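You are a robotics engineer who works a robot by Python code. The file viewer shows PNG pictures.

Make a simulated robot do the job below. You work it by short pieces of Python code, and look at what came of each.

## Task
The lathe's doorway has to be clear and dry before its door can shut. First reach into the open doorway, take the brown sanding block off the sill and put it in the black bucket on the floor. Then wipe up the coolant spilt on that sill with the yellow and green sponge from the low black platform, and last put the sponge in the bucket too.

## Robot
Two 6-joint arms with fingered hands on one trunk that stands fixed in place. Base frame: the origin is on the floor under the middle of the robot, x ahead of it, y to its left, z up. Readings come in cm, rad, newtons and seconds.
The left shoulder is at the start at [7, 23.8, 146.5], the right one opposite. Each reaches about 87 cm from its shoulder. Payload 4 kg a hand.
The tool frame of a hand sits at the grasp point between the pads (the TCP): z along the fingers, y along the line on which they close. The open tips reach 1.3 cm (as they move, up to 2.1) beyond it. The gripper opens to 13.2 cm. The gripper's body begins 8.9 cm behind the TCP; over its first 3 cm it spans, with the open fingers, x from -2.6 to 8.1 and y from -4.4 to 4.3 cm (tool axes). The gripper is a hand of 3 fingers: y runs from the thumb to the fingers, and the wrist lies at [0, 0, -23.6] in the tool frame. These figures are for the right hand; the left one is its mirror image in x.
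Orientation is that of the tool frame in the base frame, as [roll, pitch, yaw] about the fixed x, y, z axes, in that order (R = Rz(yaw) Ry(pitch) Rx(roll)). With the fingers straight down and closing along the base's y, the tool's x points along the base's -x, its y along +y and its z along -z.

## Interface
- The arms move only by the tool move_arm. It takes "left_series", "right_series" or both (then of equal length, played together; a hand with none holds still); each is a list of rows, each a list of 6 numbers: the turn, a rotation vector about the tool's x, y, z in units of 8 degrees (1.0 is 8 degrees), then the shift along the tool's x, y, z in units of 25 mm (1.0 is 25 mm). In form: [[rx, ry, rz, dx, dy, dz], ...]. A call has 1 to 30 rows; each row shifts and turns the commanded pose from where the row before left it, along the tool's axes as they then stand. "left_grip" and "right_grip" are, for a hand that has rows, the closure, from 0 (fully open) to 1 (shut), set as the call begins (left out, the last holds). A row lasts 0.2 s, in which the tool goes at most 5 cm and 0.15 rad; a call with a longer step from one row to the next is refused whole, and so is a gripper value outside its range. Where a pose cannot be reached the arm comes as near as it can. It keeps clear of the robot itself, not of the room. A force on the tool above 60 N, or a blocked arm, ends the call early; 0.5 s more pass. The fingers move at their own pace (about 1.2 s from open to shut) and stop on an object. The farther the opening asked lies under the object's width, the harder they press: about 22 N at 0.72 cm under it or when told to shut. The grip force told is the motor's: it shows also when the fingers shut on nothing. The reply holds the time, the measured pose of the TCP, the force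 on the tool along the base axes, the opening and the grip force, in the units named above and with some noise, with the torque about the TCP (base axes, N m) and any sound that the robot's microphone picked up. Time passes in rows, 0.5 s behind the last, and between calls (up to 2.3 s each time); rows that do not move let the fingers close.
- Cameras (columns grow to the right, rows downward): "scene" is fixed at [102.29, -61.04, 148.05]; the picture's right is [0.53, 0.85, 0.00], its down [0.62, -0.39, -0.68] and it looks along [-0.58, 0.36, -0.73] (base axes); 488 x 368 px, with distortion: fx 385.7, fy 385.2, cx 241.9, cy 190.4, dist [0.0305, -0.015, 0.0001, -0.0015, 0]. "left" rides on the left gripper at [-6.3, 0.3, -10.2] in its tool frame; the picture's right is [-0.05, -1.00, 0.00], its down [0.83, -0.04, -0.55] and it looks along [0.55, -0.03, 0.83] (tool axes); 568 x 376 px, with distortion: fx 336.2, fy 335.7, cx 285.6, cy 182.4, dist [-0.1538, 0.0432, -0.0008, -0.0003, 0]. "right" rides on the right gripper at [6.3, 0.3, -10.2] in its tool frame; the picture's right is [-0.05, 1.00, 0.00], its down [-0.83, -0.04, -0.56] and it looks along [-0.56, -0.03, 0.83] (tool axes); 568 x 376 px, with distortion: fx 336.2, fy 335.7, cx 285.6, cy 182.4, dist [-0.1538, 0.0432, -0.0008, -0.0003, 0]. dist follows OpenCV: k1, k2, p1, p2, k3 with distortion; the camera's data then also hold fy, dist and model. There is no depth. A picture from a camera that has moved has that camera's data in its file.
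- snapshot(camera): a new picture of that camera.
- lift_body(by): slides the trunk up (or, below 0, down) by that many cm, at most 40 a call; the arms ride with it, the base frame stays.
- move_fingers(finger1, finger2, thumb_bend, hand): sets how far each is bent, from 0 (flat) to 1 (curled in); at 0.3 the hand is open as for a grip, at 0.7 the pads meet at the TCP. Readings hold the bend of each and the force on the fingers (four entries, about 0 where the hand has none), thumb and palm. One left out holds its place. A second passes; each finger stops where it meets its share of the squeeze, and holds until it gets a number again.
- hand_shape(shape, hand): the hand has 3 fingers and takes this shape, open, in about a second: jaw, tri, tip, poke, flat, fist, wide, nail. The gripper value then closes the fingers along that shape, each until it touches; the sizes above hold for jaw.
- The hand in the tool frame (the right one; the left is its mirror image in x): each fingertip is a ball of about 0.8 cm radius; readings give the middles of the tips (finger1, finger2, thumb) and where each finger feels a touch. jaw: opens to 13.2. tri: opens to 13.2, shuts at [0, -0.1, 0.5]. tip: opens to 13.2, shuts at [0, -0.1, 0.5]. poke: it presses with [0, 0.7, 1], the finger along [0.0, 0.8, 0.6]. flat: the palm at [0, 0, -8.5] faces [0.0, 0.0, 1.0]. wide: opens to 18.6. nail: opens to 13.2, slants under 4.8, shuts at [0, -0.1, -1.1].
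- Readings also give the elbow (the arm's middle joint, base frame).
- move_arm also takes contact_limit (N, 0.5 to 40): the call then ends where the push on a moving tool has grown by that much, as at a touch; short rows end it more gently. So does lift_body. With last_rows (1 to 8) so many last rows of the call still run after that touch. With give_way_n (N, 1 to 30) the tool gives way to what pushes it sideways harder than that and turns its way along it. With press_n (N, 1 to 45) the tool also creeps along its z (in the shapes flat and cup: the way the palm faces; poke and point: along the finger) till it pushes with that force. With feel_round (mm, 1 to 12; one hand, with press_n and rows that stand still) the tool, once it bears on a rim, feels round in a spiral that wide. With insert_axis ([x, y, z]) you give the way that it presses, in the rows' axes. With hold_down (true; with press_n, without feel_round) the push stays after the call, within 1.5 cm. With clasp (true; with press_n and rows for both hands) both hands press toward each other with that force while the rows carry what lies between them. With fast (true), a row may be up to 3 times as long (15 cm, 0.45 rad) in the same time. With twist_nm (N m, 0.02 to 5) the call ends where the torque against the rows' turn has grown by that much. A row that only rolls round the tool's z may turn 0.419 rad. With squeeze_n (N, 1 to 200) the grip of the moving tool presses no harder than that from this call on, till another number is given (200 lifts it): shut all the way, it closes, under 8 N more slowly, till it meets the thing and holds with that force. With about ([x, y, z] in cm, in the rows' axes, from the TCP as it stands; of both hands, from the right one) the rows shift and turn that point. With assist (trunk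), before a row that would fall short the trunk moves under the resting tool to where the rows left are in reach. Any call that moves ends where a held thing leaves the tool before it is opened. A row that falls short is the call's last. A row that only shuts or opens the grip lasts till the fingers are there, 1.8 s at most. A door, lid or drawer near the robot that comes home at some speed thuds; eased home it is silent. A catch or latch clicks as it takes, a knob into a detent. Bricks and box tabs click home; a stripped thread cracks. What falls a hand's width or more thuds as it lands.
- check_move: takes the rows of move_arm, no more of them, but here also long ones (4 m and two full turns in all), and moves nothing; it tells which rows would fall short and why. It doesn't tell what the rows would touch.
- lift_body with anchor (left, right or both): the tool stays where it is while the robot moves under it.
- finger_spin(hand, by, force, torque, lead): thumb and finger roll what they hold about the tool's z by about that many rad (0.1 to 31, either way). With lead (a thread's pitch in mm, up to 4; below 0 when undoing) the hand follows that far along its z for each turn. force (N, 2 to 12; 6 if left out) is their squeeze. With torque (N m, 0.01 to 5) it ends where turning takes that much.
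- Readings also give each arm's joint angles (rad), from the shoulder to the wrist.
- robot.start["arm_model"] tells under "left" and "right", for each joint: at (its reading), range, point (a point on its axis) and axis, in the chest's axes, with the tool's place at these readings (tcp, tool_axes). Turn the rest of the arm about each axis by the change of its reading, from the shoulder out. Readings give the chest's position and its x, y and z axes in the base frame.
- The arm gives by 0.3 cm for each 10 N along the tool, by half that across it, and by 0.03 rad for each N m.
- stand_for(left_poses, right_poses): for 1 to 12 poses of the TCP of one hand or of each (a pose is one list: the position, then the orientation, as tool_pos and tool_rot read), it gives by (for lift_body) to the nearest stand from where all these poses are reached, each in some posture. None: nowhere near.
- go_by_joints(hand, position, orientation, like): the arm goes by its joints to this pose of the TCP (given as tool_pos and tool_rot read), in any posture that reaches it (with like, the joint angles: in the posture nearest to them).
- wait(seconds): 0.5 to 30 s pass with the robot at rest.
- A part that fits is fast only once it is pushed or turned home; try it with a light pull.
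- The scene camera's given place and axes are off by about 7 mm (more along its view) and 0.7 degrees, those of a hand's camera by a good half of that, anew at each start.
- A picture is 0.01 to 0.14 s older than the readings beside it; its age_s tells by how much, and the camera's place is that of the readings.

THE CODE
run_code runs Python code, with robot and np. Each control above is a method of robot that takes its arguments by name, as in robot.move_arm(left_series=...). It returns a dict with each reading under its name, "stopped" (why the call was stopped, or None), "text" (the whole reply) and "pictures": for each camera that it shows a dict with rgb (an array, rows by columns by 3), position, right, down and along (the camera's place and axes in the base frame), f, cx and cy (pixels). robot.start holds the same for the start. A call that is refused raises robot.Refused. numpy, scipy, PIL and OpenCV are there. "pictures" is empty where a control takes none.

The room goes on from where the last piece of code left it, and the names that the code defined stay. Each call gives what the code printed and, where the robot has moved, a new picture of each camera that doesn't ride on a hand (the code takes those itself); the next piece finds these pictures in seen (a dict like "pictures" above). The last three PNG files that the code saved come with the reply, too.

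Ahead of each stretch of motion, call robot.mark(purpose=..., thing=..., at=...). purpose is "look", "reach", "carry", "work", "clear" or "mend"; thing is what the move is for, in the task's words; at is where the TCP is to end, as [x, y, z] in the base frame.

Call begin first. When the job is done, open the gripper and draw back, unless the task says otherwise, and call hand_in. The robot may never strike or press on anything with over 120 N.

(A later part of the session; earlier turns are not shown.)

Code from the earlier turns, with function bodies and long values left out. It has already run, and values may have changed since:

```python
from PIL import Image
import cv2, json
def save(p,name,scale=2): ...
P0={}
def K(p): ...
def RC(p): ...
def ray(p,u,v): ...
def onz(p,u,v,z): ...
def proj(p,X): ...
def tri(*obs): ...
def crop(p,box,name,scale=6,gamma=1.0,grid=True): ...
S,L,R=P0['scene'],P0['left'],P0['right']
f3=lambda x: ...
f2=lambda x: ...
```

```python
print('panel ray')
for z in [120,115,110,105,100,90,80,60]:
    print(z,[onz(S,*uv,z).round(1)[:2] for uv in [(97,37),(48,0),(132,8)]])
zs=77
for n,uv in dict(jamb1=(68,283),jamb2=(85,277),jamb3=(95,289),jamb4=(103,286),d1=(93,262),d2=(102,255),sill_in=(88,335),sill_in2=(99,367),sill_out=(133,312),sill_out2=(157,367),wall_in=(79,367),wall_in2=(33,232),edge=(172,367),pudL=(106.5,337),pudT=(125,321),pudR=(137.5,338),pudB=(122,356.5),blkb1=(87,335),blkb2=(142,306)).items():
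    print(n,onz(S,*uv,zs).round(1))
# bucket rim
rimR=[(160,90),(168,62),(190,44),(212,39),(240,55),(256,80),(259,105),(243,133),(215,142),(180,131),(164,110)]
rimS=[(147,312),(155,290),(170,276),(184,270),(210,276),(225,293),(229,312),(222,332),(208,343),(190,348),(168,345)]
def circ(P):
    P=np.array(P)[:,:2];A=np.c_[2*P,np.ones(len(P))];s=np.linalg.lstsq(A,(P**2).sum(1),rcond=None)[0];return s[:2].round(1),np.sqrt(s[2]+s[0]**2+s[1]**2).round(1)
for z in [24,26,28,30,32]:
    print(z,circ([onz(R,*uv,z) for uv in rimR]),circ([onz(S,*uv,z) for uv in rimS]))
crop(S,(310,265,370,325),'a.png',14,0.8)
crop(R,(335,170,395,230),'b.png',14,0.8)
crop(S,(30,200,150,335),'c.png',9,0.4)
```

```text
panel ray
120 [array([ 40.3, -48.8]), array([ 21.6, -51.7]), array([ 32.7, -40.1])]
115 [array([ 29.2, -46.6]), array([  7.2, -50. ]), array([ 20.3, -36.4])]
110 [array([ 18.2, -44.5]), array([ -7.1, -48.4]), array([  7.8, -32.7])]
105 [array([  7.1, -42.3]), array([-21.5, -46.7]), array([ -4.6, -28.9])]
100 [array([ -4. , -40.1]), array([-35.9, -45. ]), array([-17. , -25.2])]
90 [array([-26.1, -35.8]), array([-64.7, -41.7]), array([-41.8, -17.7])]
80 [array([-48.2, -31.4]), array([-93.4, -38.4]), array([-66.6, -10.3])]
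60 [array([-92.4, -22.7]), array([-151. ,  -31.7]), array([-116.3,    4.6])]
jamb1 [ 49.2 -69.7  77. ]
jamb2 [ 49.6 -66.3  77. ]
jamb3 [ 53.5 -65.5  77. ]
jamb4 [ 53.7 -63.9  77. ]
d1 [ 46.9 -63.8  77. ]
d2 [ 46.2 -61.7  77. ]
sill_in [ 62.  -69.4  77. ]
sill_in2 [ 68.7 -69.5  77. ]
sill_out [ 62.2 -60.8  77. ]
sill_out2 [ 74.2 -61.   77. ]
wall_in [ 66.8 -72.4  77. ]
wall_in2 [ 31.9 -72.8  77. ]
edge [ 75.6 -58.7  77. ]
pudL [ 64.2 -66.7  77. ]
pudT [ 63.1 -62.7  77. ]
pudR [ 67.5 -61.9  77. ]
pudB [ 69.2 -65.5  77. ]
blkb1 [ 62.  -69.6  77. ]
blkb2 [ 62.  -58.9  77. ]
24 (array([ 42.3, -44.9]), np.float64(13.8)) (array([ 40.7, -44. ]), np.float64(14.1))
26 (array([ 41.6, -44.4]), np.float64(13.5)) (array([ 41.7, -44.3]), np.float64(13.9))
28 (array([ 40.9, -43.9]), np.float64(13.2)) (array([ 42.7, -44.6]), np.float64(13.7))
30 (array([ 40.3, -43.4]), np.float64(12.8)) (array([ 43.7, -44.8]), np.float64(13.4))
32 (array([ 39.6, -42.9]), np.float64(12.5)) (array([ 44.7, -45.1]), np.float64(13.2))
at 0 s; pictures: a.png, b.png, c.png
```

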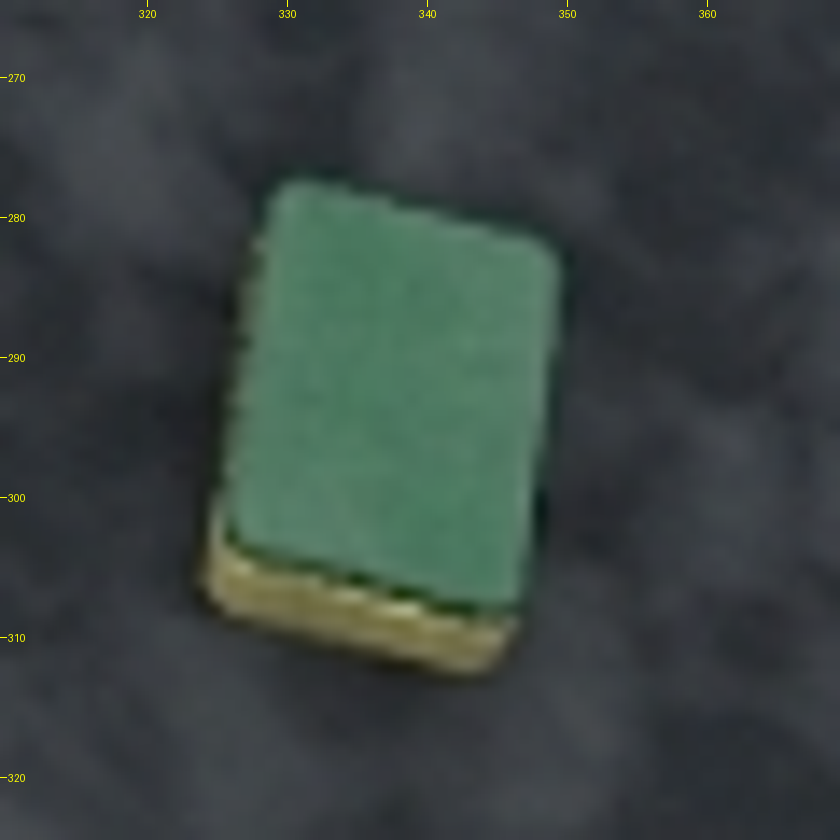

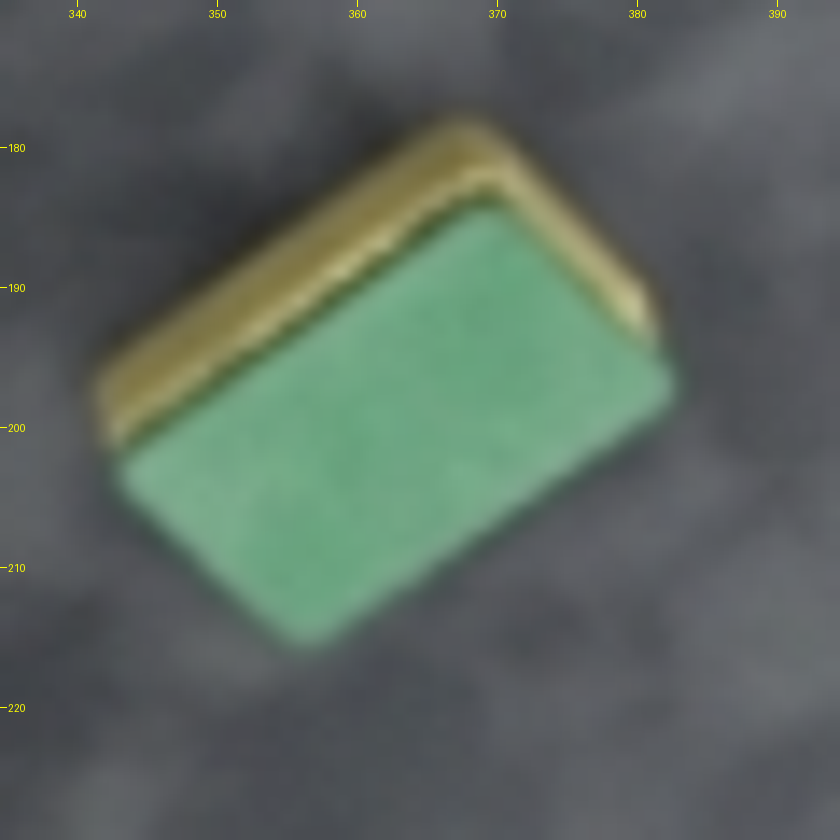

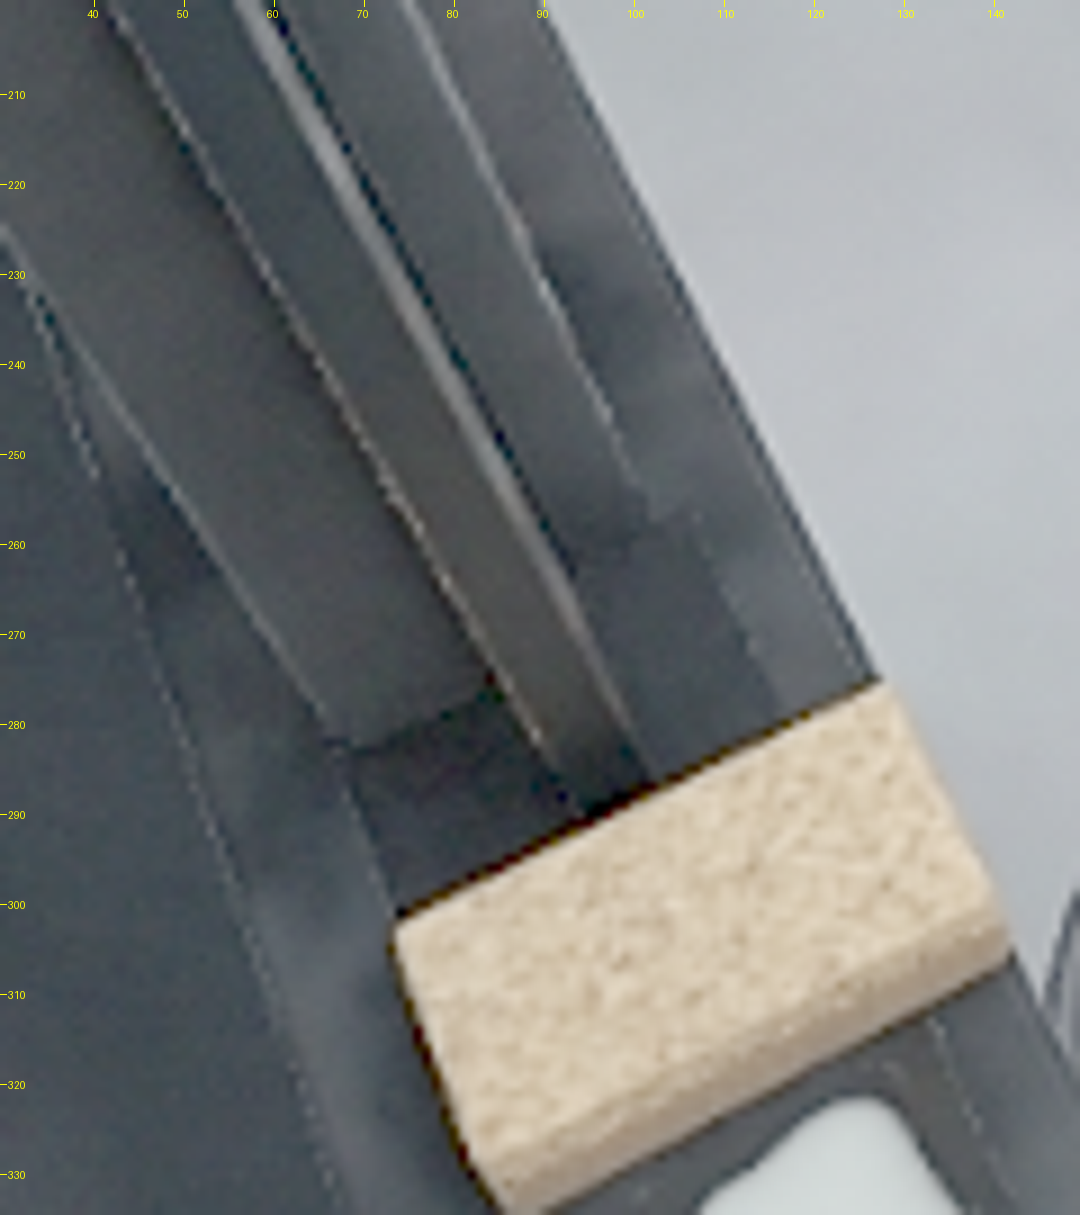

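```python
from scipy.spatial.transform import Rotation as Rot, Slerp
from scipy.optimize import least_squares
from scipy.interpolate import CubicSpline, PchipInterpolator
AM=robot.start['arm_model']; IDX=[0,1,3,4,5,6]
def fk(h,q,zc=146.43):
    m=AM[h];Rm=np.eye(3);t=np.zeros(3);pts=[]
    for i in range(7):
        p=np.array(m['point'][i]);pts.append(Rm@p+t)
        if i==2: continue
        a=np.array(m['axis'][i]);a=a/np.linalg.norm(a)
        Ri=Rot.from_rotvec(a*(q[i]-m['at'][i])).as_matrix()
        t=Rm@(p-Ri@p)+t;Rm=Rm@Ri
    c=np.array([0.19,-0.02,zc])
    return Rm@np.array(m['tcp'])+t+c,Rm@np.array(m['tool_axes']).T,np.array(pts)+c
def ik(h,p,Rt,zc,q0):
    rg=np.array(AM[h]['range'])[IDX]
    def full(x):
        q=np.zeros(7);q[IDX]=x;return q
    def res(x):
        P,Rm,_=fk(h,full(x),zc);return np.r_[P-p,20*Rot.from_matrix(Rm.T@Rt).as_rotvec()]
    s=least_squares(res,np.clip(np.array(q0)[IDX],rg[:,0]+1e-4,rg[:,1]-1e-4),bounds=(rg[:,0],rg[:,1]))
    return full(s.x),np.linalg.norm(s.fun)
def ori(az,tilt,side):
    # tool points to azimuth az, tilted from straight down; side=+1: tool x forward/up, -1: tool x back/down
    a,t=np.radians([az,tilt]);d=np.array([np.cos(a),np.sin(a),0]);Z=np.array([0,0,1.])
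    z=np.sin(t)*d-np.cos(t)*Z;x=side*(np.cos(t)*d+np.sin(t)*Z)
    return np.array([x,np.cross(z,x),z]).T
ST=dict(robot.start)
def pose(h,s=None):
    s=s or ST
    return np.array(s[h+'_tool_pos'],float),Rot.from_euler('xyz',s[h+'_tool_rot']).as_matrix()
def path(way,vmax=4.2,wmax=0.125,ease=True,nmin=2,n=None):
    # smooth path through poses [(p,R),...] -> list of poses, one per row
    P=np.array([w[0] for w in way],float);Rs=Rot.from_matrix([w[1] for w in way])
    seg=[max(np.linalg.norm(P[i+1]-P[i])/vmax,(Rs[i].inv()*Rs[i+1]).magnitude()/wmax,1e-3) for i in range(len(P)-1)]
    s=np.r_[0,np.cumsum(seg)]
    cp=PchipInterpolator(s,P) if len(P)>2 else (lambda u:P[0]+np.outer(u/s[-1],P[1]-P[0]))
    sl=Slerp(s,Rs)
    u=np.linspace(0,s[-1],400);pp=cp(u);rr=sl(np.clip(u,0,s[-1]))
    c=np.r_[0,np.cumsum(np.maximum(np.linalg.norm(np.diff(pp,axis=0),axis=1)/vmax,(rr[:-1].inv()*rr[1:]).magnitude()/wmax)+1e-9)]
    N=n or max(nmin,int(np.ceil(c[-1]+(1.4 if ease else 0))))
    w=np.ones(N)
    if ease and N>=4: w[[0,-1]]=0.45;w[[1,-2]]=0.85
    uu=np.clip(np.interp(np.cumsum(w)/w.sum()*c[-1],c,u),0,s[-1])
    return list(zip(cp(uu),sl(uu).as_matrix()))
def rows(p0,R0,ps):
    out=[]
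    for p,Rm in ps:
        out.append(list(np.degrees(Rot.from_matrix(R0.T@Rm).as_rotvec())/8)+list(R0.T@(p-p0)/2.5));p0,R0=p,Rm
    return [[float(v) for v in r] for r in out]
def sim(h,ps,zc=None,q=None,every=1):
    zc=zc or ST['chest position'][2];q=ST[h+'_joint angles'] if q is None else q
    for i,(p,Rm) in enumerate(ps):
        q,e=ik(h,p,Rm,zc,q);pts=fk(h,q,zc)[2]
        if i%every==0 or i==len(ps)-1 or e>0.2: print(i,p.round(1),'q',q[IDX].round(2),'err %.2f'%e,'elb',pts[3].round(0),'wr',pts[5].round(0))
    return q
def upd(r,show=True):
    ST.update({k:v for k,v in r.items() if k not in('pictures',)})
    if show:
        print('stopped:',r.get('stopped'),'| t',r['clock'],'| chest',r.get('chest position'))
        for k in ['right_tool_pos','right_tool_rot','right_contact_force','right_wrist_torque','right_gripper_width','right_finger_force','right_finger forces','right_joint angles','left_tool_pos']: print('  ',k,r.get(k))
        ex=[k for k in r if k not in robot.start]
        if ex: print('  extra',{k:r[k] for k in ex})
    return r
def snap(c,name=None,scale=2,gamma=0.7):
    p=robot.snapshot(camera=c)['pictures'][c]
    if name: crop(p,(0,0,p['rgb'].shape[1],p['rgb'].shape[0]),name,scale,gamma)
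    return p
for h in['left','right']: print(fk(h,ST[h+'_joint angles'])[0],pose(h)[0])
for n,uv in dict(a=[(328.5,276.3),(350.2,282),(346.5,309),(325,303)]).items():
    c=np.array([onz(S,*x,38.6) for x in uv]);print(c.round(1),[np.linalg.norm(c[i]-c[i-1]).round(1) for i in range(4)],np.degrees(np.arctan2(*(c[2]+c[3]-c[0]-c[1])[[1,0]])))
c=np.array([onz(R,*x,38.6) for x in [(369.3,183),(383.8,197.3),(356,216.8),(342,203)]]);print(c.round(1),[np.linalg.norm(c[i]-c[i-1]).round(1) for i in range(4)],np.degrees(np.arctan2(*(c[2]+c[3]-c[0]-c[1])[[1,0]])))
print('rack feet',[onz(S,f3(u),f3(v),0).round(0) for u,v in [(1003,540),(890,442),(1180,452),(775,375)]])
Rl=ori(-105,52,1); pl=np.array([48,25,143.])+23.6*Rl[:,2]
psL=path([pose('left'),(pl,Rl)]); sim('left',psL,every=3)
print(robot.check_move(left_series=rows(*pose('left'),psL))['text'])
```

```text
[ 54.33326483  23.73636574 100.19613518] [54.43 23.81 99.98]
[ 20.11279238 -23.59781867 100.14530232] [ 20.3  -23.53 100.07]
[[ 62.5  -3.2  38.6]
 [ 67.6   1.2  38.6]
 [ 73.8  -6.   38.6]
 [ 68.9 -10.2  38.6]] [np.float64(9.5), np.float64(6.9), np.float64(9.5), np.float64(6.5)] -48.450982243566834
[[ 62.8  -3.9  38.6]
 [ 67.7   0.4  38.6]
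 [ 74.   -6.7  38.6]
 [ 68.9 -10.8  38.6]] [np.float64(9.2), np.float64(6.5), np.float64(9.5), np.float64(6.5)] -48.282431161865944
rack feet [array([ 5., 59.,  0.]), array([-27.,  58.,   0.]), array([  5., 104.,   0.]), array([-57.,  51.,   0.])]
0 [ 54.   23.2 101. ] q [ 0.44  0.    1.4   0.02 -1.88  1.62] err 0.00 elb [ 24.  24. 119.] wr [ 55.  24. 125.]
2 [ 52.4  20.7 105.2] q [ 0.47  0.    1.45  0.15 -2.01  1.85] err 1.44 elb [ 24.  24. 119.] wr [ 55.  24. 128.]
3 [ 51.5  19.4 107.4] q [ 0.46  0.03  1.5   0.3  -2.01  2.01] err 3.51 elb [ 24.  25. 119.] wr [ 54.  25. 128.]
4 [ 50.6  18.1 109.7] q [ 0.42  0.09  1.58  0.5  -2.01  2.2 ] err 5.10 elb [ 23.  27. 119.] wr [ 53.  27. 129.]
5 [ 49.7  16.8 112. ] q [ 0.39  0.15  1.66  0.72 -2.01  2.41] err 6.09 elb [ 22.  29. 118.] wr [ 51.  29. 130.]
6 [ 48.8  15.4 114.2] q [ 0.37  0.2   1.72  0.9  -2.01  2.63] err 6.53 elb [ 21.  30. 118.] wr [ 50.  30. 132.]
7 [ 47.9  14.1 116.5] q [ 0.36  0.23  1.78  1.05 -2.01  2.83] err 6.56 elb [ 21.  31. 118.] wr [ 49.  30. 133.]
8 [ 47.   12.8 118.7] q [ 0.37  0.24  1.81  1.16 -2.01  3.  ] err 6.28 elb [ 21.  31. 119.] wr [ 49.  30. 134.]
9 [ 46.1  11.4 121. ] q [ 0.39  0.22  1.78  1.22 -2.01  3.  ] err 6.80 elb [ 22.  31. 119.] wr [ 49.  30. 134.]
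10 [ 45.2  10.1 123.3] q [ 0.41  0.2   1.74  1.27 -2.01  3.  ] err 8.38 elb [ 22.  30. 119.] wr [ 50.  30. 134.]
11 [ 44.3   8.8 125.5] q [ 0.44  0.18  1.7   1.33 -2.01  3.  ] err 10.53 elb [ 23.  29. 119.] wr [ 51.  29. 134.]
12 [ 43.6   7.6 127.5] q [ 0.46  0.15  1.66  1.38 -2.01  3.  ] err 12.57 elb [ 24.  29. 119.] wr [ 52.  29. 133.]
13 [ 43.2   7.  128.5] q [ 0.47  0.14  1.63  1.4  -2.01  3.  ] err 13.70 elb [ 24.  28. 120.] wr [ 53.  28. 133.]
left hand would fall short: row 3, 4, 5, 6, 7, 8, 9, 10, 11, 12, 13, 14 (row 3: joint 5 at its end (1 is at the shoulder); short by 1.8 cm and 0.07 rad; no clear posture reaches the last pose from here; it does with the tool turned by [-0.035, -0.157, 0.209] rad about the base axes; with assist the robot looks for a place from which the rows are in reach)
left fingertips at the last pose, as now bent (base frame): [[36.1, 9.2, 127.4], [35.7, 7.8, 129.3], [50.3, 4.7, 128.4]]
at 0 s; pictures: scene
```

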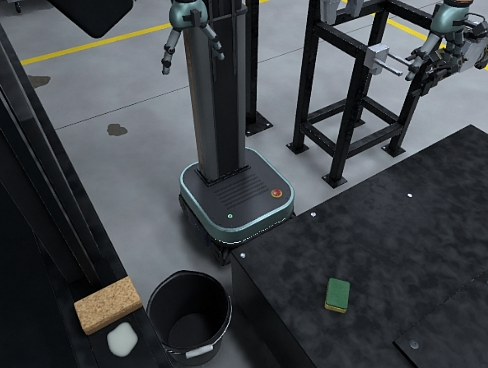

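```python
def camL(p,Rm): return p+Rm@np.array([-6.3,.3,-10.2]),Rm@np.array([.55,-.03,.83])
q0=np.array(ST['left_joint angles'])
def res(x):
    q=np.zeros(7);q[IDX]=x;p,Rm,pts=fk('left',q);c,a=camL(p,Rm)
    d=np.array([35,-55,112])-c;d/=np.linalg.norm(d)
    return np.r_[(pts[5]-[48,26,138]),40*(a-d),1.0*(x-q0[IDX])]
s=least_squares(res,q0[IDX]+[0.2,0,0.3,1.2,0.5,0]);qL=np.zeros(7);qL[IDX]=s.x
pL,RL,pts=fk('left',qL);print(qL.round(2),pL,RL.round(2),pts[3],pts[5],camL(pL,RL))
def jpath(h,qa,qb,zc=None,k=8):
    zc=zc or ST['chest position'][2]
    return [fk(h,qa+(qb-qa)*t,zc)[:2] for t in np.linspace(0,1,k+1)[1:]]
psL=path([pose('left')]+jpath('left',q0,qL)); sim('left',psL,every=3)
print(robot.check_move(left_series=rows(*pose('left'),psL))['text'])
```

```text
[ 0.43  0.09  0.    1.9   1.27 -1.51  2.13] [ 54.63288121   4.02561645 132.09220515] [[-0.95  0.16  0.28]
 [-0.22  0.3  -0.93]
 [-0.23 -0.94 -0.25]] [ 22.92641759  26.58635532 118.6629233 ] [ 48.02576248  25.94152298 137.99901097] (array([ 57.78998986,  14.9748504 , 135.82951454]), array([-0.29315498, -0.90097922, -0.30757174]))
0 [ 55.   22.9 100.7] q [ 0.43  0.    1.41  0.05 -1.82  1.59] err 0.00 elb [ 23.  24. 119.] wr [ 54.  24. 124.]
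3 [ 58.1  17.2 106.1] q [ 0.43  0.02  1.54  0.35 -1.74  1.73] err 0.00 elb [ 23.  25. 119.] wr [ 53.  25. 128.]
6 [ 59.4  11.4 114.1] q [ 0.43  0.05  1.66  0.68 -1.66  1.87] err 0.00 elb [ 23.  25. 119.] wr [ 52.  25. 132.]
9 [ 58.    6.6 124.1] q [ 0.43  0.07  1.79  1.01 -1.58  2.02] err 0.00 elb [ 23.  26. 119.] wr [ 50.  26. 135.]
12 [ 54.6   4.  132.1] q [ 0.43  0.09  1.9   1.27 -1.51  2.13] err 0.00 elb [ 23.  27. 119.] wr [ 48.  26. 138.]
every row is in reach
left fingertips at the last pose, as now bent (base frame): [[57.0, 6.0, 125.4], [54.7, 5.5, 124.9], [53.5, 1.3, 139.2]]
at 0 s; pictures: scene
```

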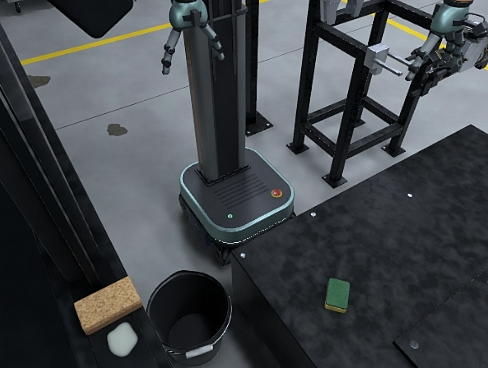

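```python
robot.mark(purpose="look",thing="the lathe's doorway and the panel beside it (left hand raised clear of the platform)",at=[float(v) for v in pL.round(1)])
r=upd(robot.move_arm(left_series=rows(*pose('left'),psL)))
L1=snap('left','a.png',2,0.6)
print({k:v for k,v in L1.items() if k!='rgb'})
```

```text
stopped: None | t 3.7 | chest [0.18, -0.01, 146.43]
   right_tool_pos [20.29, -23.52, 100.04]
   right_tool_rot [3.141, -0.002, -3.141]
   right_contact_force [0.4, 0.5, 0.3]
   right_wrist_torque [-0.01, 0.03, 0.01]
   right_gripper_width 13.2
   right_finger_force 0.0
   right_finger forces [0.0, 0.0, 0.0, 0.1, 0.1, 0.0]
   right_joint angles [-0.7, -0.023, 0.0, 2.484, -0.017, -1.782, -1.588]
   left_tool_pos [54.45, 3.87, 132.56]
  extra {"left joints allow a turn about the tool's z of": [5.061, -0.873]}
{'position': array([ 57.44,  14.85, 136.03]), 'right': array([-0.1089, -0.2943,  0.9495]), 'down': array([-0.9497,  0.3128, -0.0119]), 'along': array([-0.2934, -0.9031, -0.3136]), 'f': 336.2, 'cx': 285.6, 'cy': 182.4, 'fy': 335.7, 'dist': array([-0.1538,  0.0432, -0.0008, -0.0003,  0.    ]), 'model': 'radial', 'age_s': 0.092}
at 4 s; pictures: scene, a.png
```

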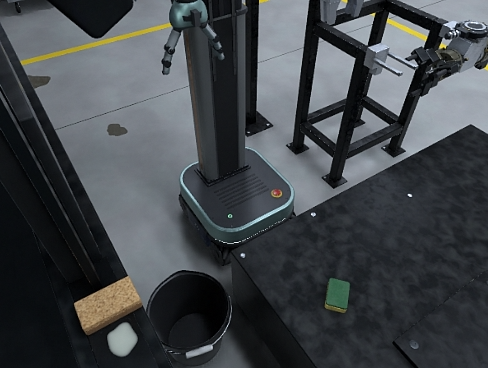

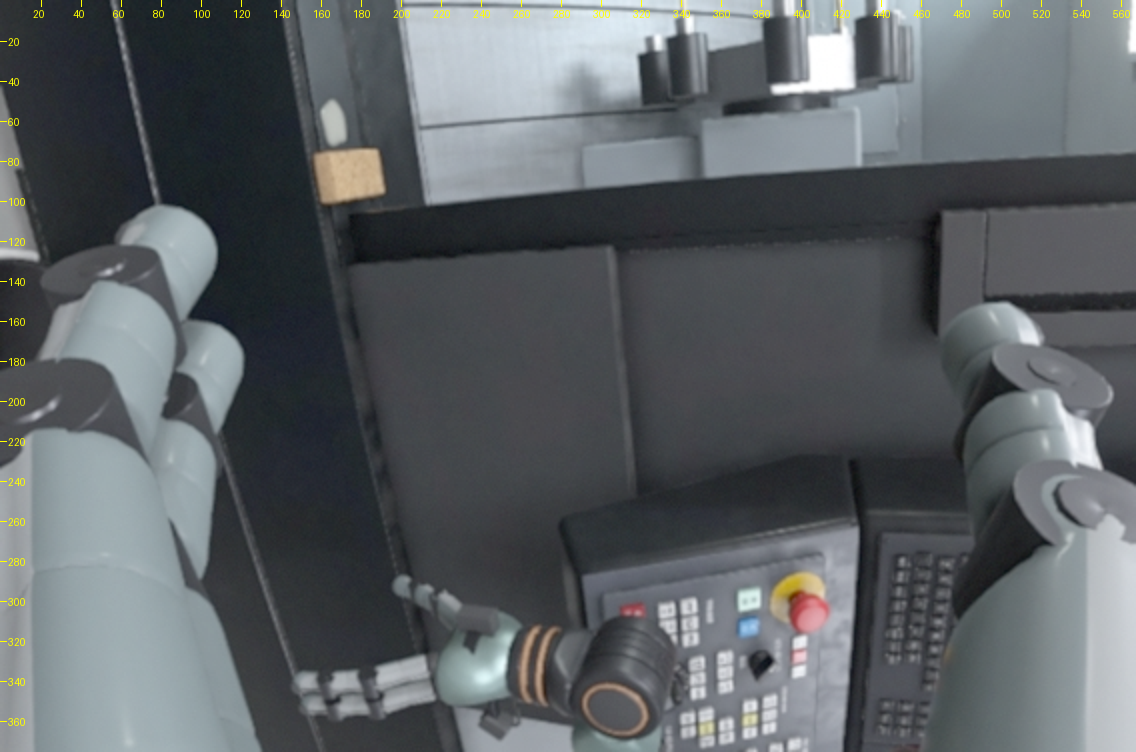

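```python
print('panel a',tri((S,97,38),(L1,280,260)))
print('panel b',tri((S,133,8),(L1,290,286)))
def onplane(p,u,v,ax,val):
    o,d=ray(p,u,v);return (o+d*(val-o[ax])/d[ax]).round(1)
for x in [18,22,26,30]: print(x,[onplane(L1,*uv,0,x) for uv in [(280,260),(290,286),(428,260),(400,228),(425,228),(405,306),(485,265)]])
crop(L1,(130,30,230,140),'a.png',10,0.6)
crop(L1,(260,200,500,376),'b.png',5,0.6)
```

```text
panel a (array([ 20.39, -45.06, 111.4 ]), [0.54, 0.54])
panel b (array([ 20.25, -36.34, 115.91]), [0.89, 0.89])
18 [array([ 18. , -48.6, 110.5]), array([ 18. , -39. , 115.8]), array([ 18. , -51.5, 143. ]), array([ 18. , -67.1, 137.3]), array([ 18. , -67.3, 143.6]), array([ 18. , -35.5, 137.9]), array([ 18. , -50. , 154.4])]
22 [array([ 22. , -42.2, 113.1]), array([ 22. , -33.5, 117.8]), array([ 22. , -44.7, 142.3]), array([ 22. , -58.8, 137.2]), array([ 22. , -58.9, 142.8]), array([ 22. , -30.4, 137.7]), array([ 22. , -43.4, 152.5])]
26 [array([ 26. , -35.7, 115.7]), array([ 26. , -28.1, 119.9]), array([ 26. , -38. , 141.6]), array([ 26. , -50.5, 137. ]), array([ 26. , -50.6, 142.1]), array([ 26. , -25.3, 137.5]), array([ 26. , -36.9, 150.7])]
30 [array([ 30. , -29.3, 118.3]), array([ 30. , -22.6, 121.9]), array([ 30. , -31.3, 140.9]), array([ 30. , -42.1, 136.9]), array([ 30. , -42.3, 141.3]), array([ 30. , -20.2, 137.3]), array([ 30. , -30.3, 148.8])]
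at 4 s; pictures: a.png, b.png
```

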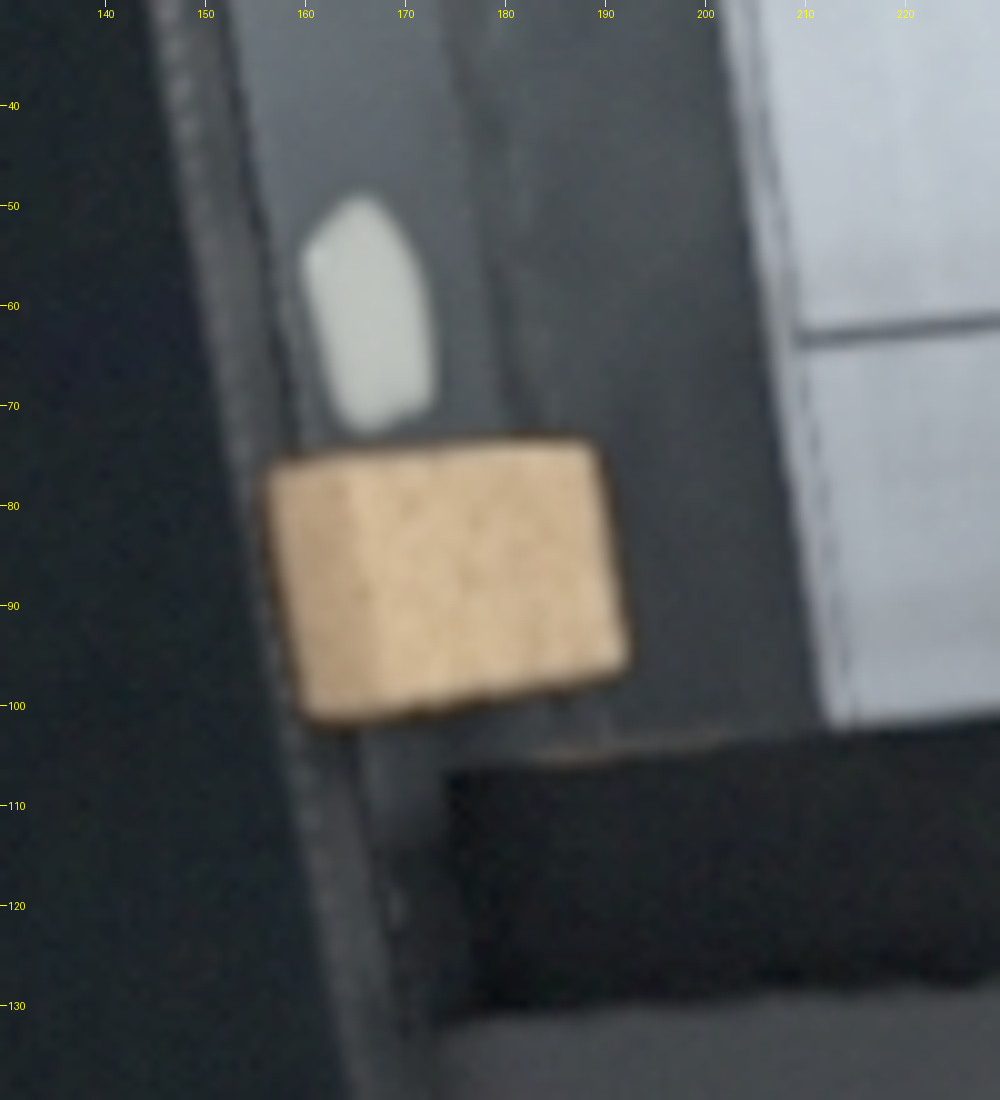

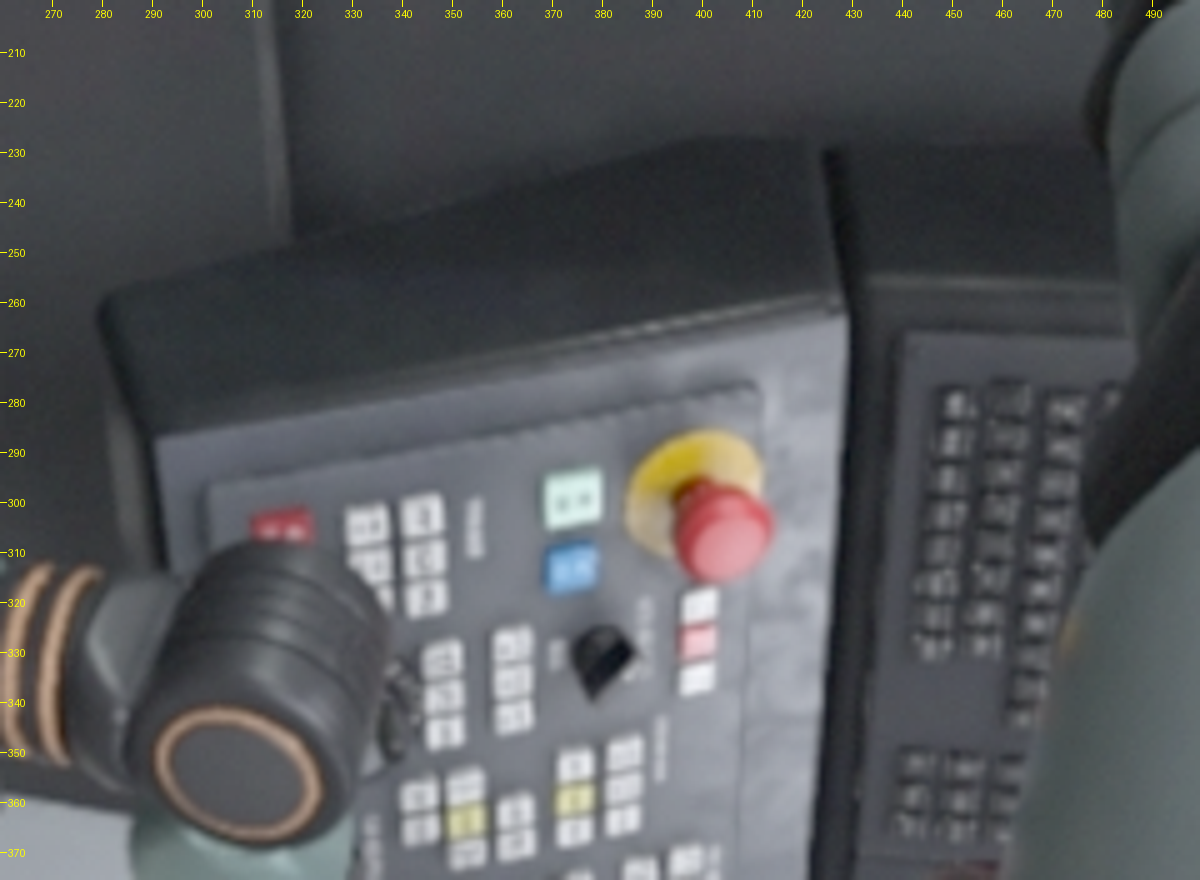

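```python
for n,a,b in [('xmax out',(141,300.5),(164,75.5)),('xmin out',(127.7,275),(167.5,101.3)),('xmin in',(73.3,302.5),(192.3,96.3)),('xmax in',(82.5,329),(188.7,73.5)),('bot xmax out',(142,306),(156,76.2))]:
    print(n,tri((S,*a),(L1,*b)))
def blob(p,box,th):
    a=p['rgb'].astype(float)[box[1]:box[3],box[0]:box[2]]
    m=((a.mean(2)>th)&(a[...,1]>=a[...,0]-6)).astype(np.uint8)
    n,l,st,ce=cv2.connectedComponentsWithStats(m);i=1+np.argmax(st[1:,4])
    c=cv2.findContours((l==i).astype(np.uint8),cv2.RETR_EXTERNAL,cv2.CHAIN_APPROX_NONE)[0][0][:,0]+box[:2]
    return ce[i]+box[:2],c
cs,cS=blob(S,(100,318,145,362),110);cl,cL=blob(L1,(155,45,178,74),110)
print('puddle',tri((S,*cs),(L1,*cl)))
for z in [76,77,78]:
    for p,c in[(S,cS),(L1,cL)]:
        X=np.array([onz(p,*uv,z) for uv in c]);print(z,X.min(0).round(1),X.max(0).round(1))
print('door edge',[onplane(L1,*uv,1,-64) for uv in [(174,106),(212,102),(350,88),(560,77)]],[onplane(L1,*uv,1,-61.5) for uv in [(174,132),(305,122),(470,104),(470,168)]])
print('panel bottom edge',[onz(L1,*uv,116.3).round(1) for uv in [(290,287),(293,312)]], [onz(L1,*uv,119).round(1) for uv in [(301,296),(302,312)]])
print('sill out',[onz(L1,*uv,77).round(1) for uv in [(154,40),(159,72),(166,106)]],'in',[onz(L1,*uv,77).round(1) for uv in [(175,40),(180,68)]],'ledge',[onz(L1,*uv,77).round(1) for uv in [(144,35),(165,138)]])
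```

```text
xmax out (array([ 62.73, -58.86,  81.  ]), [0.37, 0.37])
xmin out (array([ 56.1 , -58.96,  80.66]), [0.27, 0.27])
xmin in (array([ 56.51, -69.59,  81.37]), [0.47, 0.47])
xmax in (array([ 62.78, -69.51,  81.62]), [0.29, 0.29])
bot xmax out (array([ 62.73, -58.97,  78.57]), [0.15, 0.15])
puddle (array([ 66.71, -64.5 ,  78.52]), [0.26, 0.26])
76 [ 62.7 -66.9  76. ] [ 68.6 -62.1  76. ]
76 [ 64.1 -70.7  76. ] [ 70.  -65.9  76. ]
77 [ 63.3 -66.8  77. ] [ 69.1 -62.   77. ]
77 [ 64.  -69.2  77. ] [ 69.7 -64.6  77. ]
78 [ 63.8 -66.7  78. ] [ 69.6 -62.   78. ]
78 [ 63.9 -67.8  78. ] [ 69.5 -63.2  78. ]
door edge [array([ 54.3, -64. ,  79. ]), array([ 54.1, -64. ,  91. ]), array([ 54.2, -64. , 126.6]), array([ 53.8, -64. , 170.4])] [array([ 47.5, -61.5,  79.2]), array([ 47.4, -61.5, 116. ]), array([ 49.3, -61.5, 152. ]), array([ 35.4, -61.5, 152.4])]
panel bottom edge [array([ 18.9, -37.5, 116.3]), array([ 12.8, -37.4, 116.3])] [array([ 18.4, -35.5, 119. ]), array([ 15. , -35.1, 119. ])]
sill out [array([ 72.2, -62.9,  77. ]), array([ 63.8, -62.7,  77. ]), array([ 54.6, -63.1,  77. ])] in [array([ 72.8, -72.6,  77. ]), array([ 64.7, -72.9,  77. ])] ledge [array([ 73.3, -59.2,  77. ]), array([ 46.3, -60. ,  77. ])]
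at 4 s; pictures: none, as the robot has not moved
```

```python
print('bucket bottom',circ([onz(R,*uv,0.7) for uv in [(193,68),(196,54),(197,82),(206,94),(226,99.5),(215,98)]]),circ([onz(S,*uv,0.7) for uv in [(168,340),(171,328),(180,318),(192,313),(202,312.5)]]))
zc=106.4
p0,R0=pose('right');p0=p0+[0,0,-40]
Rg=ori(-90,25,-1);pg=np.array([59.5,-61.4,80.5]);ppre=pg-9*Rg[:,2]
ps=path([(p0,R0),(np.array([44,-36,80.]),ori(-50,20,-1)),(ppre,Rg)]);q=sim('right',ps,zc,every=2)
print('grasp');q=sim('right',[(pg,Rg)],zc,q)
print('bucket');q=sim('right',[(np.array([41.6,-44,45.]),ori(-50,0,-1))],zc,q)
for z in [70,66]: q=sim('right',[(np.array([41.6,-44,5.]),ori(-50,0,-1))],z,q)
print('sponge')
for t in [30,35,40]:
  for z in [80,88]: q=sim('right',[(np.array([68.3,-4.9,38.]),ori(41.6,t,-1))],z,q)
print('wipe')
for t in [30,35,40]:
  for az in [-35,-50]:
    print(t,az);q=sim('right',[(np.array([x,-64.4,80.5]),ori(az,t,-1)) for x in (62,71)],103,q)
```

```text
bucket bottom (array([ 42. , -44.9]), np.float64(9.9)) (array([ 41.7, -44.3]), np.float64(10.3))
0 [ 21.6 -23.8  61.3] q [-0.65 -0.02  2.5  -0.02 -1.84 -1.55] err 0.00 elb [-10. -23.  79.] wr [ 21. -24.  85.]
1 [ 24.  -24.5  63.5] q [-0.54  0.01  2.51 -0.01 -1.94 -1.45] err 0.22 elb [ -7. -24.  77.] wr [ 23. -24.  87.]
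2 [ 26.8 -25.4  66.1] q [-0.43  0.08  2.51  0.03 -2.01 -1.3 ] err 0.79 elb [ -4. -26.  76.] wr [ 25. -24.  89.]
3 [ 29.7 -26.6  68.7] q [-0.34  0.37  2.51  0.34 -2.01 -0.94] err 1.55 elb [ -0. -35.  77.] wr [ 27. -27.  91.]
4 [ 32.5 -28.1  71.1] q [-0.24  0.54  2.51  0.51 -2.01 -0.7 ] err 1.76 elb [  3. -40.  79.] wr [ 29. -28.  94.]
5 [ 35.2 -29.7  73.5] q [-0.15  0.65  2.5   0.6  -2.01 -0.53] err 1.92 elb [  6. -43.  81.] wr [ 30. -29.  96.]
6 [ 38.  -31.5  75.7] q [-0.05  0.73  2.46  0.67 -2.01 -0.41] err 2.15 elb [  9. -45.  83.] wr [ 32. -30.  98.]
7 [ 40.8 -33.5  77.8] q [ 0.04  0.78  2.4   0.7  -2.01 -0.33] err 2.42 elb [ 11. -46.  84.] wr [ 34. -31. 100.]
8 [ 43.5 -35.6  79.6] q [ 0.13  0.8   2.33  0.69 -2.01 -0.27] err 2.73 elb [ 13. -47.  85.] wr [ 36. -33. 101.]
9 [ 46.1 -37.9  81.4] q [ 0.21  0.81  2.24  0.68 -2.01 -0.24] err 3.30 elb [ 15. -47.  86.] wr [ 38. -35. 103.]
10 [ 48.6 -40.6  82.9] q [ 0.3   0.81  2.13  0.65 -2.01 -0.24] err 3.85 elb [ 16. -47.  86.] wr [ 40. -37. 104.]
11 [ 50.9 -43.5  84.4] q [ 0.38  0.79  2.02  0.58 -2.01 -0.26] err 4.27 elb [ 18. -46.  87.] wr [ 43. -39. 105.]
12 [ 53.1 -46.5  85.6] q [ 0.49  0.73  1.87  0.45 -2.01 -0.32] err 4.48 elb [ 21. -45.  87.] wr [ 46. -41. 105.]
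13 [ 55.2 -49.8  86.7] q [ 0.64  0.6   1.66  0.18 -2.01 -0.44] err 4.16 elb [ 25. -42.  87.] wr [ 51. -42. 106.]
14 [ 57.1 -53.1  87.7] q [ 0.85  0.5   1.36 -0.07 -2.01 -0.52] err 2.75 elb [ 30. -39.  90.] wr [ 56. -44. 108.]
15 [ 58.7 -56.   88.3] q [ 0.99  0.5   1.16 -0.14 -2.01 -0.52] err 0.75 elb [ 32. -39.  94.] wr [ 59. -46. 109.]
16 [ 59.5 -57.6  88.7] q [ 1.05  0.5   1.07 -0.17 -1.99 -0.5 ] err 0.00 elb [ 33. -39.  95.] wr [ 60. -48. 110.]
grasp
0 [ 59.5 -61.4  80.5] q [ 0.96  0.55  0.93 -0.09 -1.77 -0.46] err 0.00 elb [ 31. -40.  93.] wr [ 60. -51. 102.]
bucket
0 [ 41.6 -44.   45. ] q [ 0.07  0.47  1.25  0.48 -1.35 -0.84] err 0.00 elb [ 12. -38.  78.] wr [ 42. -44.  69.]
0 [ 41.6 -44.    5. ] q [ 0.12  0.42  1.08  0.44 -1.24 -0.9 ] err 0.00 elb [ 13. -37.  41.] wr [ 42. -44.  29.]
0 [ 41.6 -44.    5. ] q [ 0.06  0.47  1.27  0.48 -1.36 -0.84] err 0.00 elb [ 12. -38.  38.] wr [ 42. -44.  29.]
sponge
0 [68.3 -4.9 38. ] q [ 0.64 -0.22  1.07  0.13 -1.29 -2.21] err 0.00 elb [ 28. -17.  57.] wr [ 59. -13.  58.]
0 [68.3 -4.9 38. ] q [ 0.67 -0.2   0.77  0.18 -1.02 -2.27] err 0.00 elb [ 29. -18.  65.] wr [ 59. -13.  58.]
0 [68.3 -4.9 38. ] q [ 0.58 -0.21  1.14  0.2  -1.23 -2.24] err 0.00 elb [ 27. -17.  55.] wr [ 58. -14.  57.]
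0 [68.3 -4.9 38. ] q [ 0.6  -0.18  0.84  0.26 -0.98 -2.32] err 0.00 elb [ 27. -18.  64.] wr [ 58. -14.  57.]
0 [68.3 -4.9 38. ] q [ 0.53 -0.19  1.19  0.27 -1.17 -2.28] err 0.00 elb [ 25. -18.  54.] wr [ 57. -15.  56.]
0 [68.3 -4.9 38. ] q [ 0.55 -0.16  0.89  0.35 -0.92 -2.39] err 0.00 elb [ 26. -19.  63.] wr [ 57. -15.  56.]
wipe
30 -35
0 [ 62.  -64.4  80.5] q [ 0.78  0.79  1.15  0.46 -1.52 -1.32] err 0.00 elb [ 25. -47.  89.] wr [ 52. -58. 101.]
1 [ 71.  -64.4  80.5] q [ 1.42  0.56  0.19  0.04 -1.11 -1.5 ] err 0.10 elb [ 34. -41. 102.] wr [ 61. -58. 101.]
30 -50
0 [ 62.  -64.4  80.5] q [ 1.54  0.58  0.03 -0.15 -1.25 -1.24] err 4.59 elb [ 34. -41. 105.] wr [ 60. -59. 103.]
1 [ 71.  -64.4  80.5] q [ 1.42  0.51  0.19 -0.13 -1.12 -1.16] err 0.55 elb [ 35. -40. 102.] wr [ 63. -55. 101.]
35 -35
0 [ 62.  -64.4  80.5] q [ 1.53  0.64  0.03  0.04 -1.19 -1.61] err 6.17 elb [ 33. -43. 105.] wr [ 58. -62. 102.]
1 [ 71.  -64.4  80.5] q [ 1.5   0.55  0.03 -0.   -0.97 -1.5 ] err 0.99 elb [ 34. -41. 104.] wr [ 61. -57. 100.]
35 -50
0 [ 62.  -64.4  80.5] q [ 1.53  0.57  0.03 -0.19 -1.21 -1.21] err 5.80 elb [ 34. -41. 105.] wr [ 61. -58. 102.]
1 [ 71.  -64.4  80.5] q [ 1.5   0.5   0.03 -0.22 -0.99 -1.12] err 0.44 elb [ 35. -39. 104.] wr [ 63. -54. 100.]
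40 -35
0 [ 62.  -64.4  80.5] q [ 1.53  0.64  0.03  0.06 -1.14 -1.61] err 7.45 elb [ 33. -43. 105.] wr [ 58. -62. 102.]
1 [ 71.  -64.4  80.5] q [ 1.49  0.55  0.03 -0.01 -0.91 -1.49] err 2.18 elb [ 34. -41. 104.] wr [ 61. -57. 100.]
40 -50
0 [ 62.  -64.4  80.5] q [ 1.52  0.55  0.03 -0.23 -1.16 -1.16] err 6.99 elb [ 34. -41. 105.] wr [ 61. -57. 101.]
1 [ 71.  -64.4  80.5] q [ 1.48  0.49  0.03 -0.28 -0.94 -1.07] err 1.51 elb [ 35. -39. 104.] wr [ 63. -54.  99.]
at 4 s; pictures: none, as the robot has not moved
```

```python
_ik=ik
def ik(h,p,Rt,zc,q0):
    q0=np.array(q0,float);q0[3]=max(q0[3],0.4);return _ik(h,p,Rt,zc,q0)
zc=109.4
qs=np.array(ST['right_joint angles'])
ppre=pg-7.5*Rg[:,2]
qp,e=ik('right',ppre,Rg,zc,[1,.5,0,1,0,-1.8,-.5]);print(qp.round(2),e)
p0,R0=pose('right');p0=p0+[0,0,-37]
def panel_clear(pts):
    # min distance of the arm's centre line to the panel (x<20.5, section polygon in y,z)
    poly=np.array([[-35.3,116.5],[-45,111],[-62,137],[-62,175],[-44,175],[-44,142]],np.float32);b=99
    for a,c in[(pts[1],pts[3]),(pts[3],pts[5])]:
        for t in np.linspace(0,1,20):
            X=a+(c-a)*t;d=max(0,-cv2.pointPolygonTest(poly,(float(X[1]),float(X[2])),True));b=min(b,np.hypot(d,max(0,X[0]-20.5)))
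    return b
def sim(h,ps,zc=None,q=None,every=1):
    zc=zc or ST['chest position'][2];q=ST[h+'_joint angles'] if q is None else q
    for i,(p,Rm) in enumerate(ps):
        q,e=ik(h,p,Rm,zc,q);pts=fk(h,q,zc)[2]
        if i%every==0 or i==len(ps)-1 or e>0.2: print(i,p.round(1),'q',q[IDX].round(2),'err %.2f'%e,'elb',pts[3].round(0),'wr',pts[5].round(0),'panel %.0f'%panel_clear(pts))
    return q
ps=path([(p0,R0)]+jpath('right',qs,qp,zc)[:-1]+[(ppre,Rg)]);q=sim('right',ps,zc,every=2)
q=sim('right',[(pg,Rg)],zc,q)
print('out')
ps=path([(pg,Rg),(pg+[0,1,2.5],Rg),(np.array([58,-50,82.]),ori(-75,28,-1)),(np.array([52,-45,72.]),ori(-60,20,-1)),(np.array([42,-44,48.]),ori(-50,0,-1))]);q=sim('right',ps,zc,q)
```

```text
[ 0.97  0.51  0.    1.06 -0.13 -1.91 -0.46] 4.1785732884563115e-14
0 [ 21.8 -24.1  62.3] q [-0.64 -0.01  2.43 -0.02 -1.79 -1.55] err 0.00 elb [-10. -24.  82.] wr [ 22. -24.  86.] panel 13
2 [ 28.4 -26.9  60.6] q [-0.43  0.06  2.25 -0.03 -1.8  -1.4 ] err 0.00 elb [ -3. -26.  79.] wr [ 28. -25.  84.] panel 13
4 [ 35.4 -30.6  60.4] q [-0.21  0.13  2.07 -0.05 -1.82 -1.25] err 0.00 elb [  3. -28.  78.] wr [ 34. -26.  84.] panel 13
6 [ 41.9 -34.7  62. ] q [-0.01  0.2   1.89 -0.06 -1.83 -1.12] err 0.00 elb [ 10. -30.  78.] wr [ 41. -29.  85.] panel 13
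8 [ 47.7 -39.2  65. ] q [ 0.19  0.26  1.73 -0.07 -1.85 -0.99] err 0.00 elb [ 16. -32.  80.] wr [ 46. -32.  87.] panel 13
10 [ 52.6 -43.8  69.2] q [ 0.38  0.32  1.57 -0.09 -1.86 -0.86] err 0.00 elb [ 21. -34.  82.] wr [ 51. -35.  91.] panel 13
12 [ 56.2 -48.5  74.4] q [ 0.56  0.38  1.41 -0.1  -1.88 -0.73] err 0.00 elb [ 25. -36.  86.] wr [ 55. -39.  96.] panel 13
14 [ 58.6 -53.2  80.3] q [ 0.75  0.44  1.24 -0.11 -1.89 -0.61] err 0.00 elb [ 29. -37.  90.] wr [ 58. -43. 102.] panel 13
16 [ 59.5 -57.3  85.9] q [ 0.93  0.5   1.09 -0.12 -1.91 -0.49] err 0.00 elb [ 31. -39.  95.] wr [ 59. -47. 107.] panel 13
17 [ 59.5 -58.2  87.3] q [ 0.97  0.51  1.06 -0.13 -1.91 -0.46] err 0.00 elb [ 32. -39.  96.] wr [ 60. -48. 109.] panel 13
0 [ 59.5 -61.4  80.5] q [ 0.92  0.54  0.91 -0.08 -1.71 -0.43] err 0.00 elb [ 31. -40.  95.] wr [ 60. -51. 102.] panel 13
out
0 [ 59.5 -61.   82.2] q [ 0.93  0.54  0.94 -0.09 -1.76 -0.44] err 0.00 elb [ 31. -40.  95.] wr [ 60. -51. 104.] panel 13
1 [ 59.4 -58.4  82.9] q [ 0.86  0.52  1.1  -0.08 -1.83 -0.47] err 0.00 elb [ 30. -40.  94.] wr [ 59. -48. 104.] panel 13
2 [ 58.9 -54.5  82.6] q [ 0.76  0.48  1.28 -0.08 -1.89 -0.49] err 0.00 elb [ 29. -39.  91.] wr [ 57. -44. 104.] panel 13
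3 [ 58.2 -50.7  82.2] q [ 0.68  0.43  1.44 -0.1  -1.93 -0.52] err 0.00 elb [ 28. -37.  89.] wr [ 56. -40. 103.] panel 13
4 [ 56.7 -48.   80.4] q [ 0.58  0.43  1.57 -0.03 -1.95 -0.55] err 0.00 elb [ 26. -37.  87.] wr [ 53. -38. 102.] panel 13
5 [ 54.9 -46.4  77.3] q [ 0.47  0.44  1.65  0.05 -1.93 -0.55] err 0.00 elb [ 23. -37.  85.] wr [ 51. -38.  99.] panel 13
6 [ 53.1 -45.4  74.1] q [ 0.36  0.47  1.7   0.13 -1.88 -0.55] err 0.00 elb [ 20. -38.  84.] wr [ 49. -38.  96.] panel 13
7 [ 51.3 -44.9  70.6] q [ 0.27  0.5   1.72  0.22 -1.81 -0.55] err 0.00 elb [ 17. -39.  83.] wr [ 47. -38.  93.] panel 13
8 [ 49.6 -44.6  67.2] q [ 0.2   0.52  1.7   0.29 -1.75 -0.56] err 0.00 elb [ 15. -40.  83.] wr [ 46. -39.  90.] panel 13
9 [ 48.  -44.4  63.6] q [ 0.14  0.53  1.66  0.34 -1.68 -0.58] err 0.00 elb [ 14. -40.  82.] wr [ 45. -40.  87.] panel 13
10 [ 46.4 -44.2  60. ] q [ 0.1   0.52  1.6   0.38 -1.6  -0.61] err 0.00 elb [ 13. -40.  82.] wr [ 44. -41.  83.] panel 13
11 [ 45.  -44.1  56.4] q [ 0.07  0.51  1.52  0.42 -1.53 -0.67] err 0.00 elb [ 12. -40.  82.] wr [ 43. -42.  80.] panel 13
12 [ 43.6 -44.   52.8] q [ 0.06  0.49  1.41  0.44 -1.45 -0.74] err 0.00 elb [ 12. -39.  81.] wr [ 43. -43.  76.] panel 13
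13 [ 42.5 -44.   49.7] q [ 0.07  0.47  1.3   0.46 -1.39 -0.81] err 0.00 elb [ 12. -38.  81.] wr [ 42. -44.  73.] panel 13
14 [ 42. -44.  48.] q [ 0.08  0.46  1.23  0.47 -1.35 -0.85] err 0.00 elb [ 12. -38.  81.] wr [ 42. -44.  72.] panel 13
at 4 s; pictures: none, as the robot has not moved
```

```python
ppre=np.array([59.5,-56.8,87.2])
robot.mark(purpose="reach",thing="brown sanding block",at=[59.5,-61.4,80.5])
r=upd(robot.lift_body(by=-37))
print(r['text'][-300:])
if r['stopped'] is None:
    zc=ST['chest position'][2];qs=np.array(ST['right_joint angles'])
    qp,e=ik('right',ppre,Rg,zc,[1,.5,0,1,0,-1.8,-.5])
    jp=jpath('right',qs,qp,zc)[:-1]
    jp=[(p+np.array([0,1.5,0])*np.sin(np.pi*(i+1)/8),Rm) for i,(p,Rm) in enumerate(jp)]
    ps=path([pose('right')]+jp+[(ppre,Rg)]);sim('right',ps,every=4)
    rw=rows(*pose('right'),ps)
    c=robot.check_move(right_series=rw)['text'];print(c)
    if c.startswith('every'):
        r=upd(robot.move_arm(right_series=rw,right_grip=0.3))
        R1=snap('right','a.png',2,0.7);L2=snap('left','b.png',2,0.7)
```

```text
stopped: None | t 8.7 | chest [0.12, -0.03, 109.6]
   right_tool_pos [20.17, -23.61, 63.09]
   right_tool_rot [3.141, -0.002, -3.141]
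   right_contact_force [0.1, -0.2, -0.2]
   right_wrist_torque [-0.02, -0.01, -0.01]
   right_gripper_width 13.2
   right_finger_force 0.1
   right_finger forces [0.0, 0.0, 0.0, 0.0, 0.0, 0.0]
   right_joint angles [-0.702, -0.017, 0.0, 2.482, -0.014, -1.78, -1.585]
   left_tool_pos [54.39, 4.01, 95.54]
.22, 7.42, 0.52], [-0.02, -7.53, 0.41]]
right_joint angles: [-0.702, -0.017, 0.0, 2.482, -0.014, -1.78, -1.585]
right_elbow: [-11.39, -23.13, 83.19]
trunk travel left (down, up): [-54.0, 40.0]
chest position: [0.12, -0.03, 109.6]
chest axes: [[1.0, 0.0, -0.0012], [0.0, 1.0, 0.0], [0.0012, 0.0, 1.0]]
0 [ 21.8 -24.1  62.4] q [-0.64 -0.02  2.43 -0.03 -1.78 -1.56] err 0.00 elb [-10. -23.  82.] wr [ 22. -24.  86.] panel 13
4 [ 36.3 -29.9  60.9] q [-0.18  0.08  2.05 -0.11 -1.83 -1.25] err 0.00 elb [  4. -26.  78.] wr [ 35. -25.  84.] panel 13
8 [ 49.  -38.7  66.5] q [ 0.24  0.23  1.71 -0.13 -1.88 -0.94] err 0.00 elb [ 17. -31.  80.] wr [ 48. -31.  89.] panel 13
12 [ 57.1 -48.6  76.9] q [ 0.62  0.37  1.38 -0.12 -1.92 -0.66] err 0.00 elb [ 27. -35.  87.] wr [ 56. -39.  98.] panel 13
16 [ 59.5 -56.8  87.2] q [ 0.95  0.49  1.1  -0.13 -1.93 -0.44] err 0.00 elb [ 32. -39.  96.] wr [ 60. -47. 109.] panel 13
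every row is in reach
right fingertips at the last pose, as now bent (base frame): [[66.8, -55.9, 86.4], [66.8, -58.1, 87.4], [51.9, -57.0, 87.0]]
stopped: None | t 12.6 | chest [0.28, -0.11, 109.62]
   right_tool_pos [59.35, -56.81, 87.1]
   right_tool_rot [3.136, 0.436, 1.565]
   right_contact_force [0.4, -0.3, 0.3]
   right_wrist_torque [0.02, -0.02, 0.0]
   right_gripper_width 9.13
   right_finger_force 0.0
   right_finger forces [0.0, 0.0, 0.0, 0.0, 0.1, 0.0]
   right_joint angles [0.934, 0.496, 0.0, 1.133, -0.122, -1.948, -0.435]
   left_tool_pos [54.4, 4.02, 95.31]
  extra {"right joints allow a turn about the tool's z of": [3.316, -2.443]}
at 13 s; pictures: scene, a.png, b.png
```

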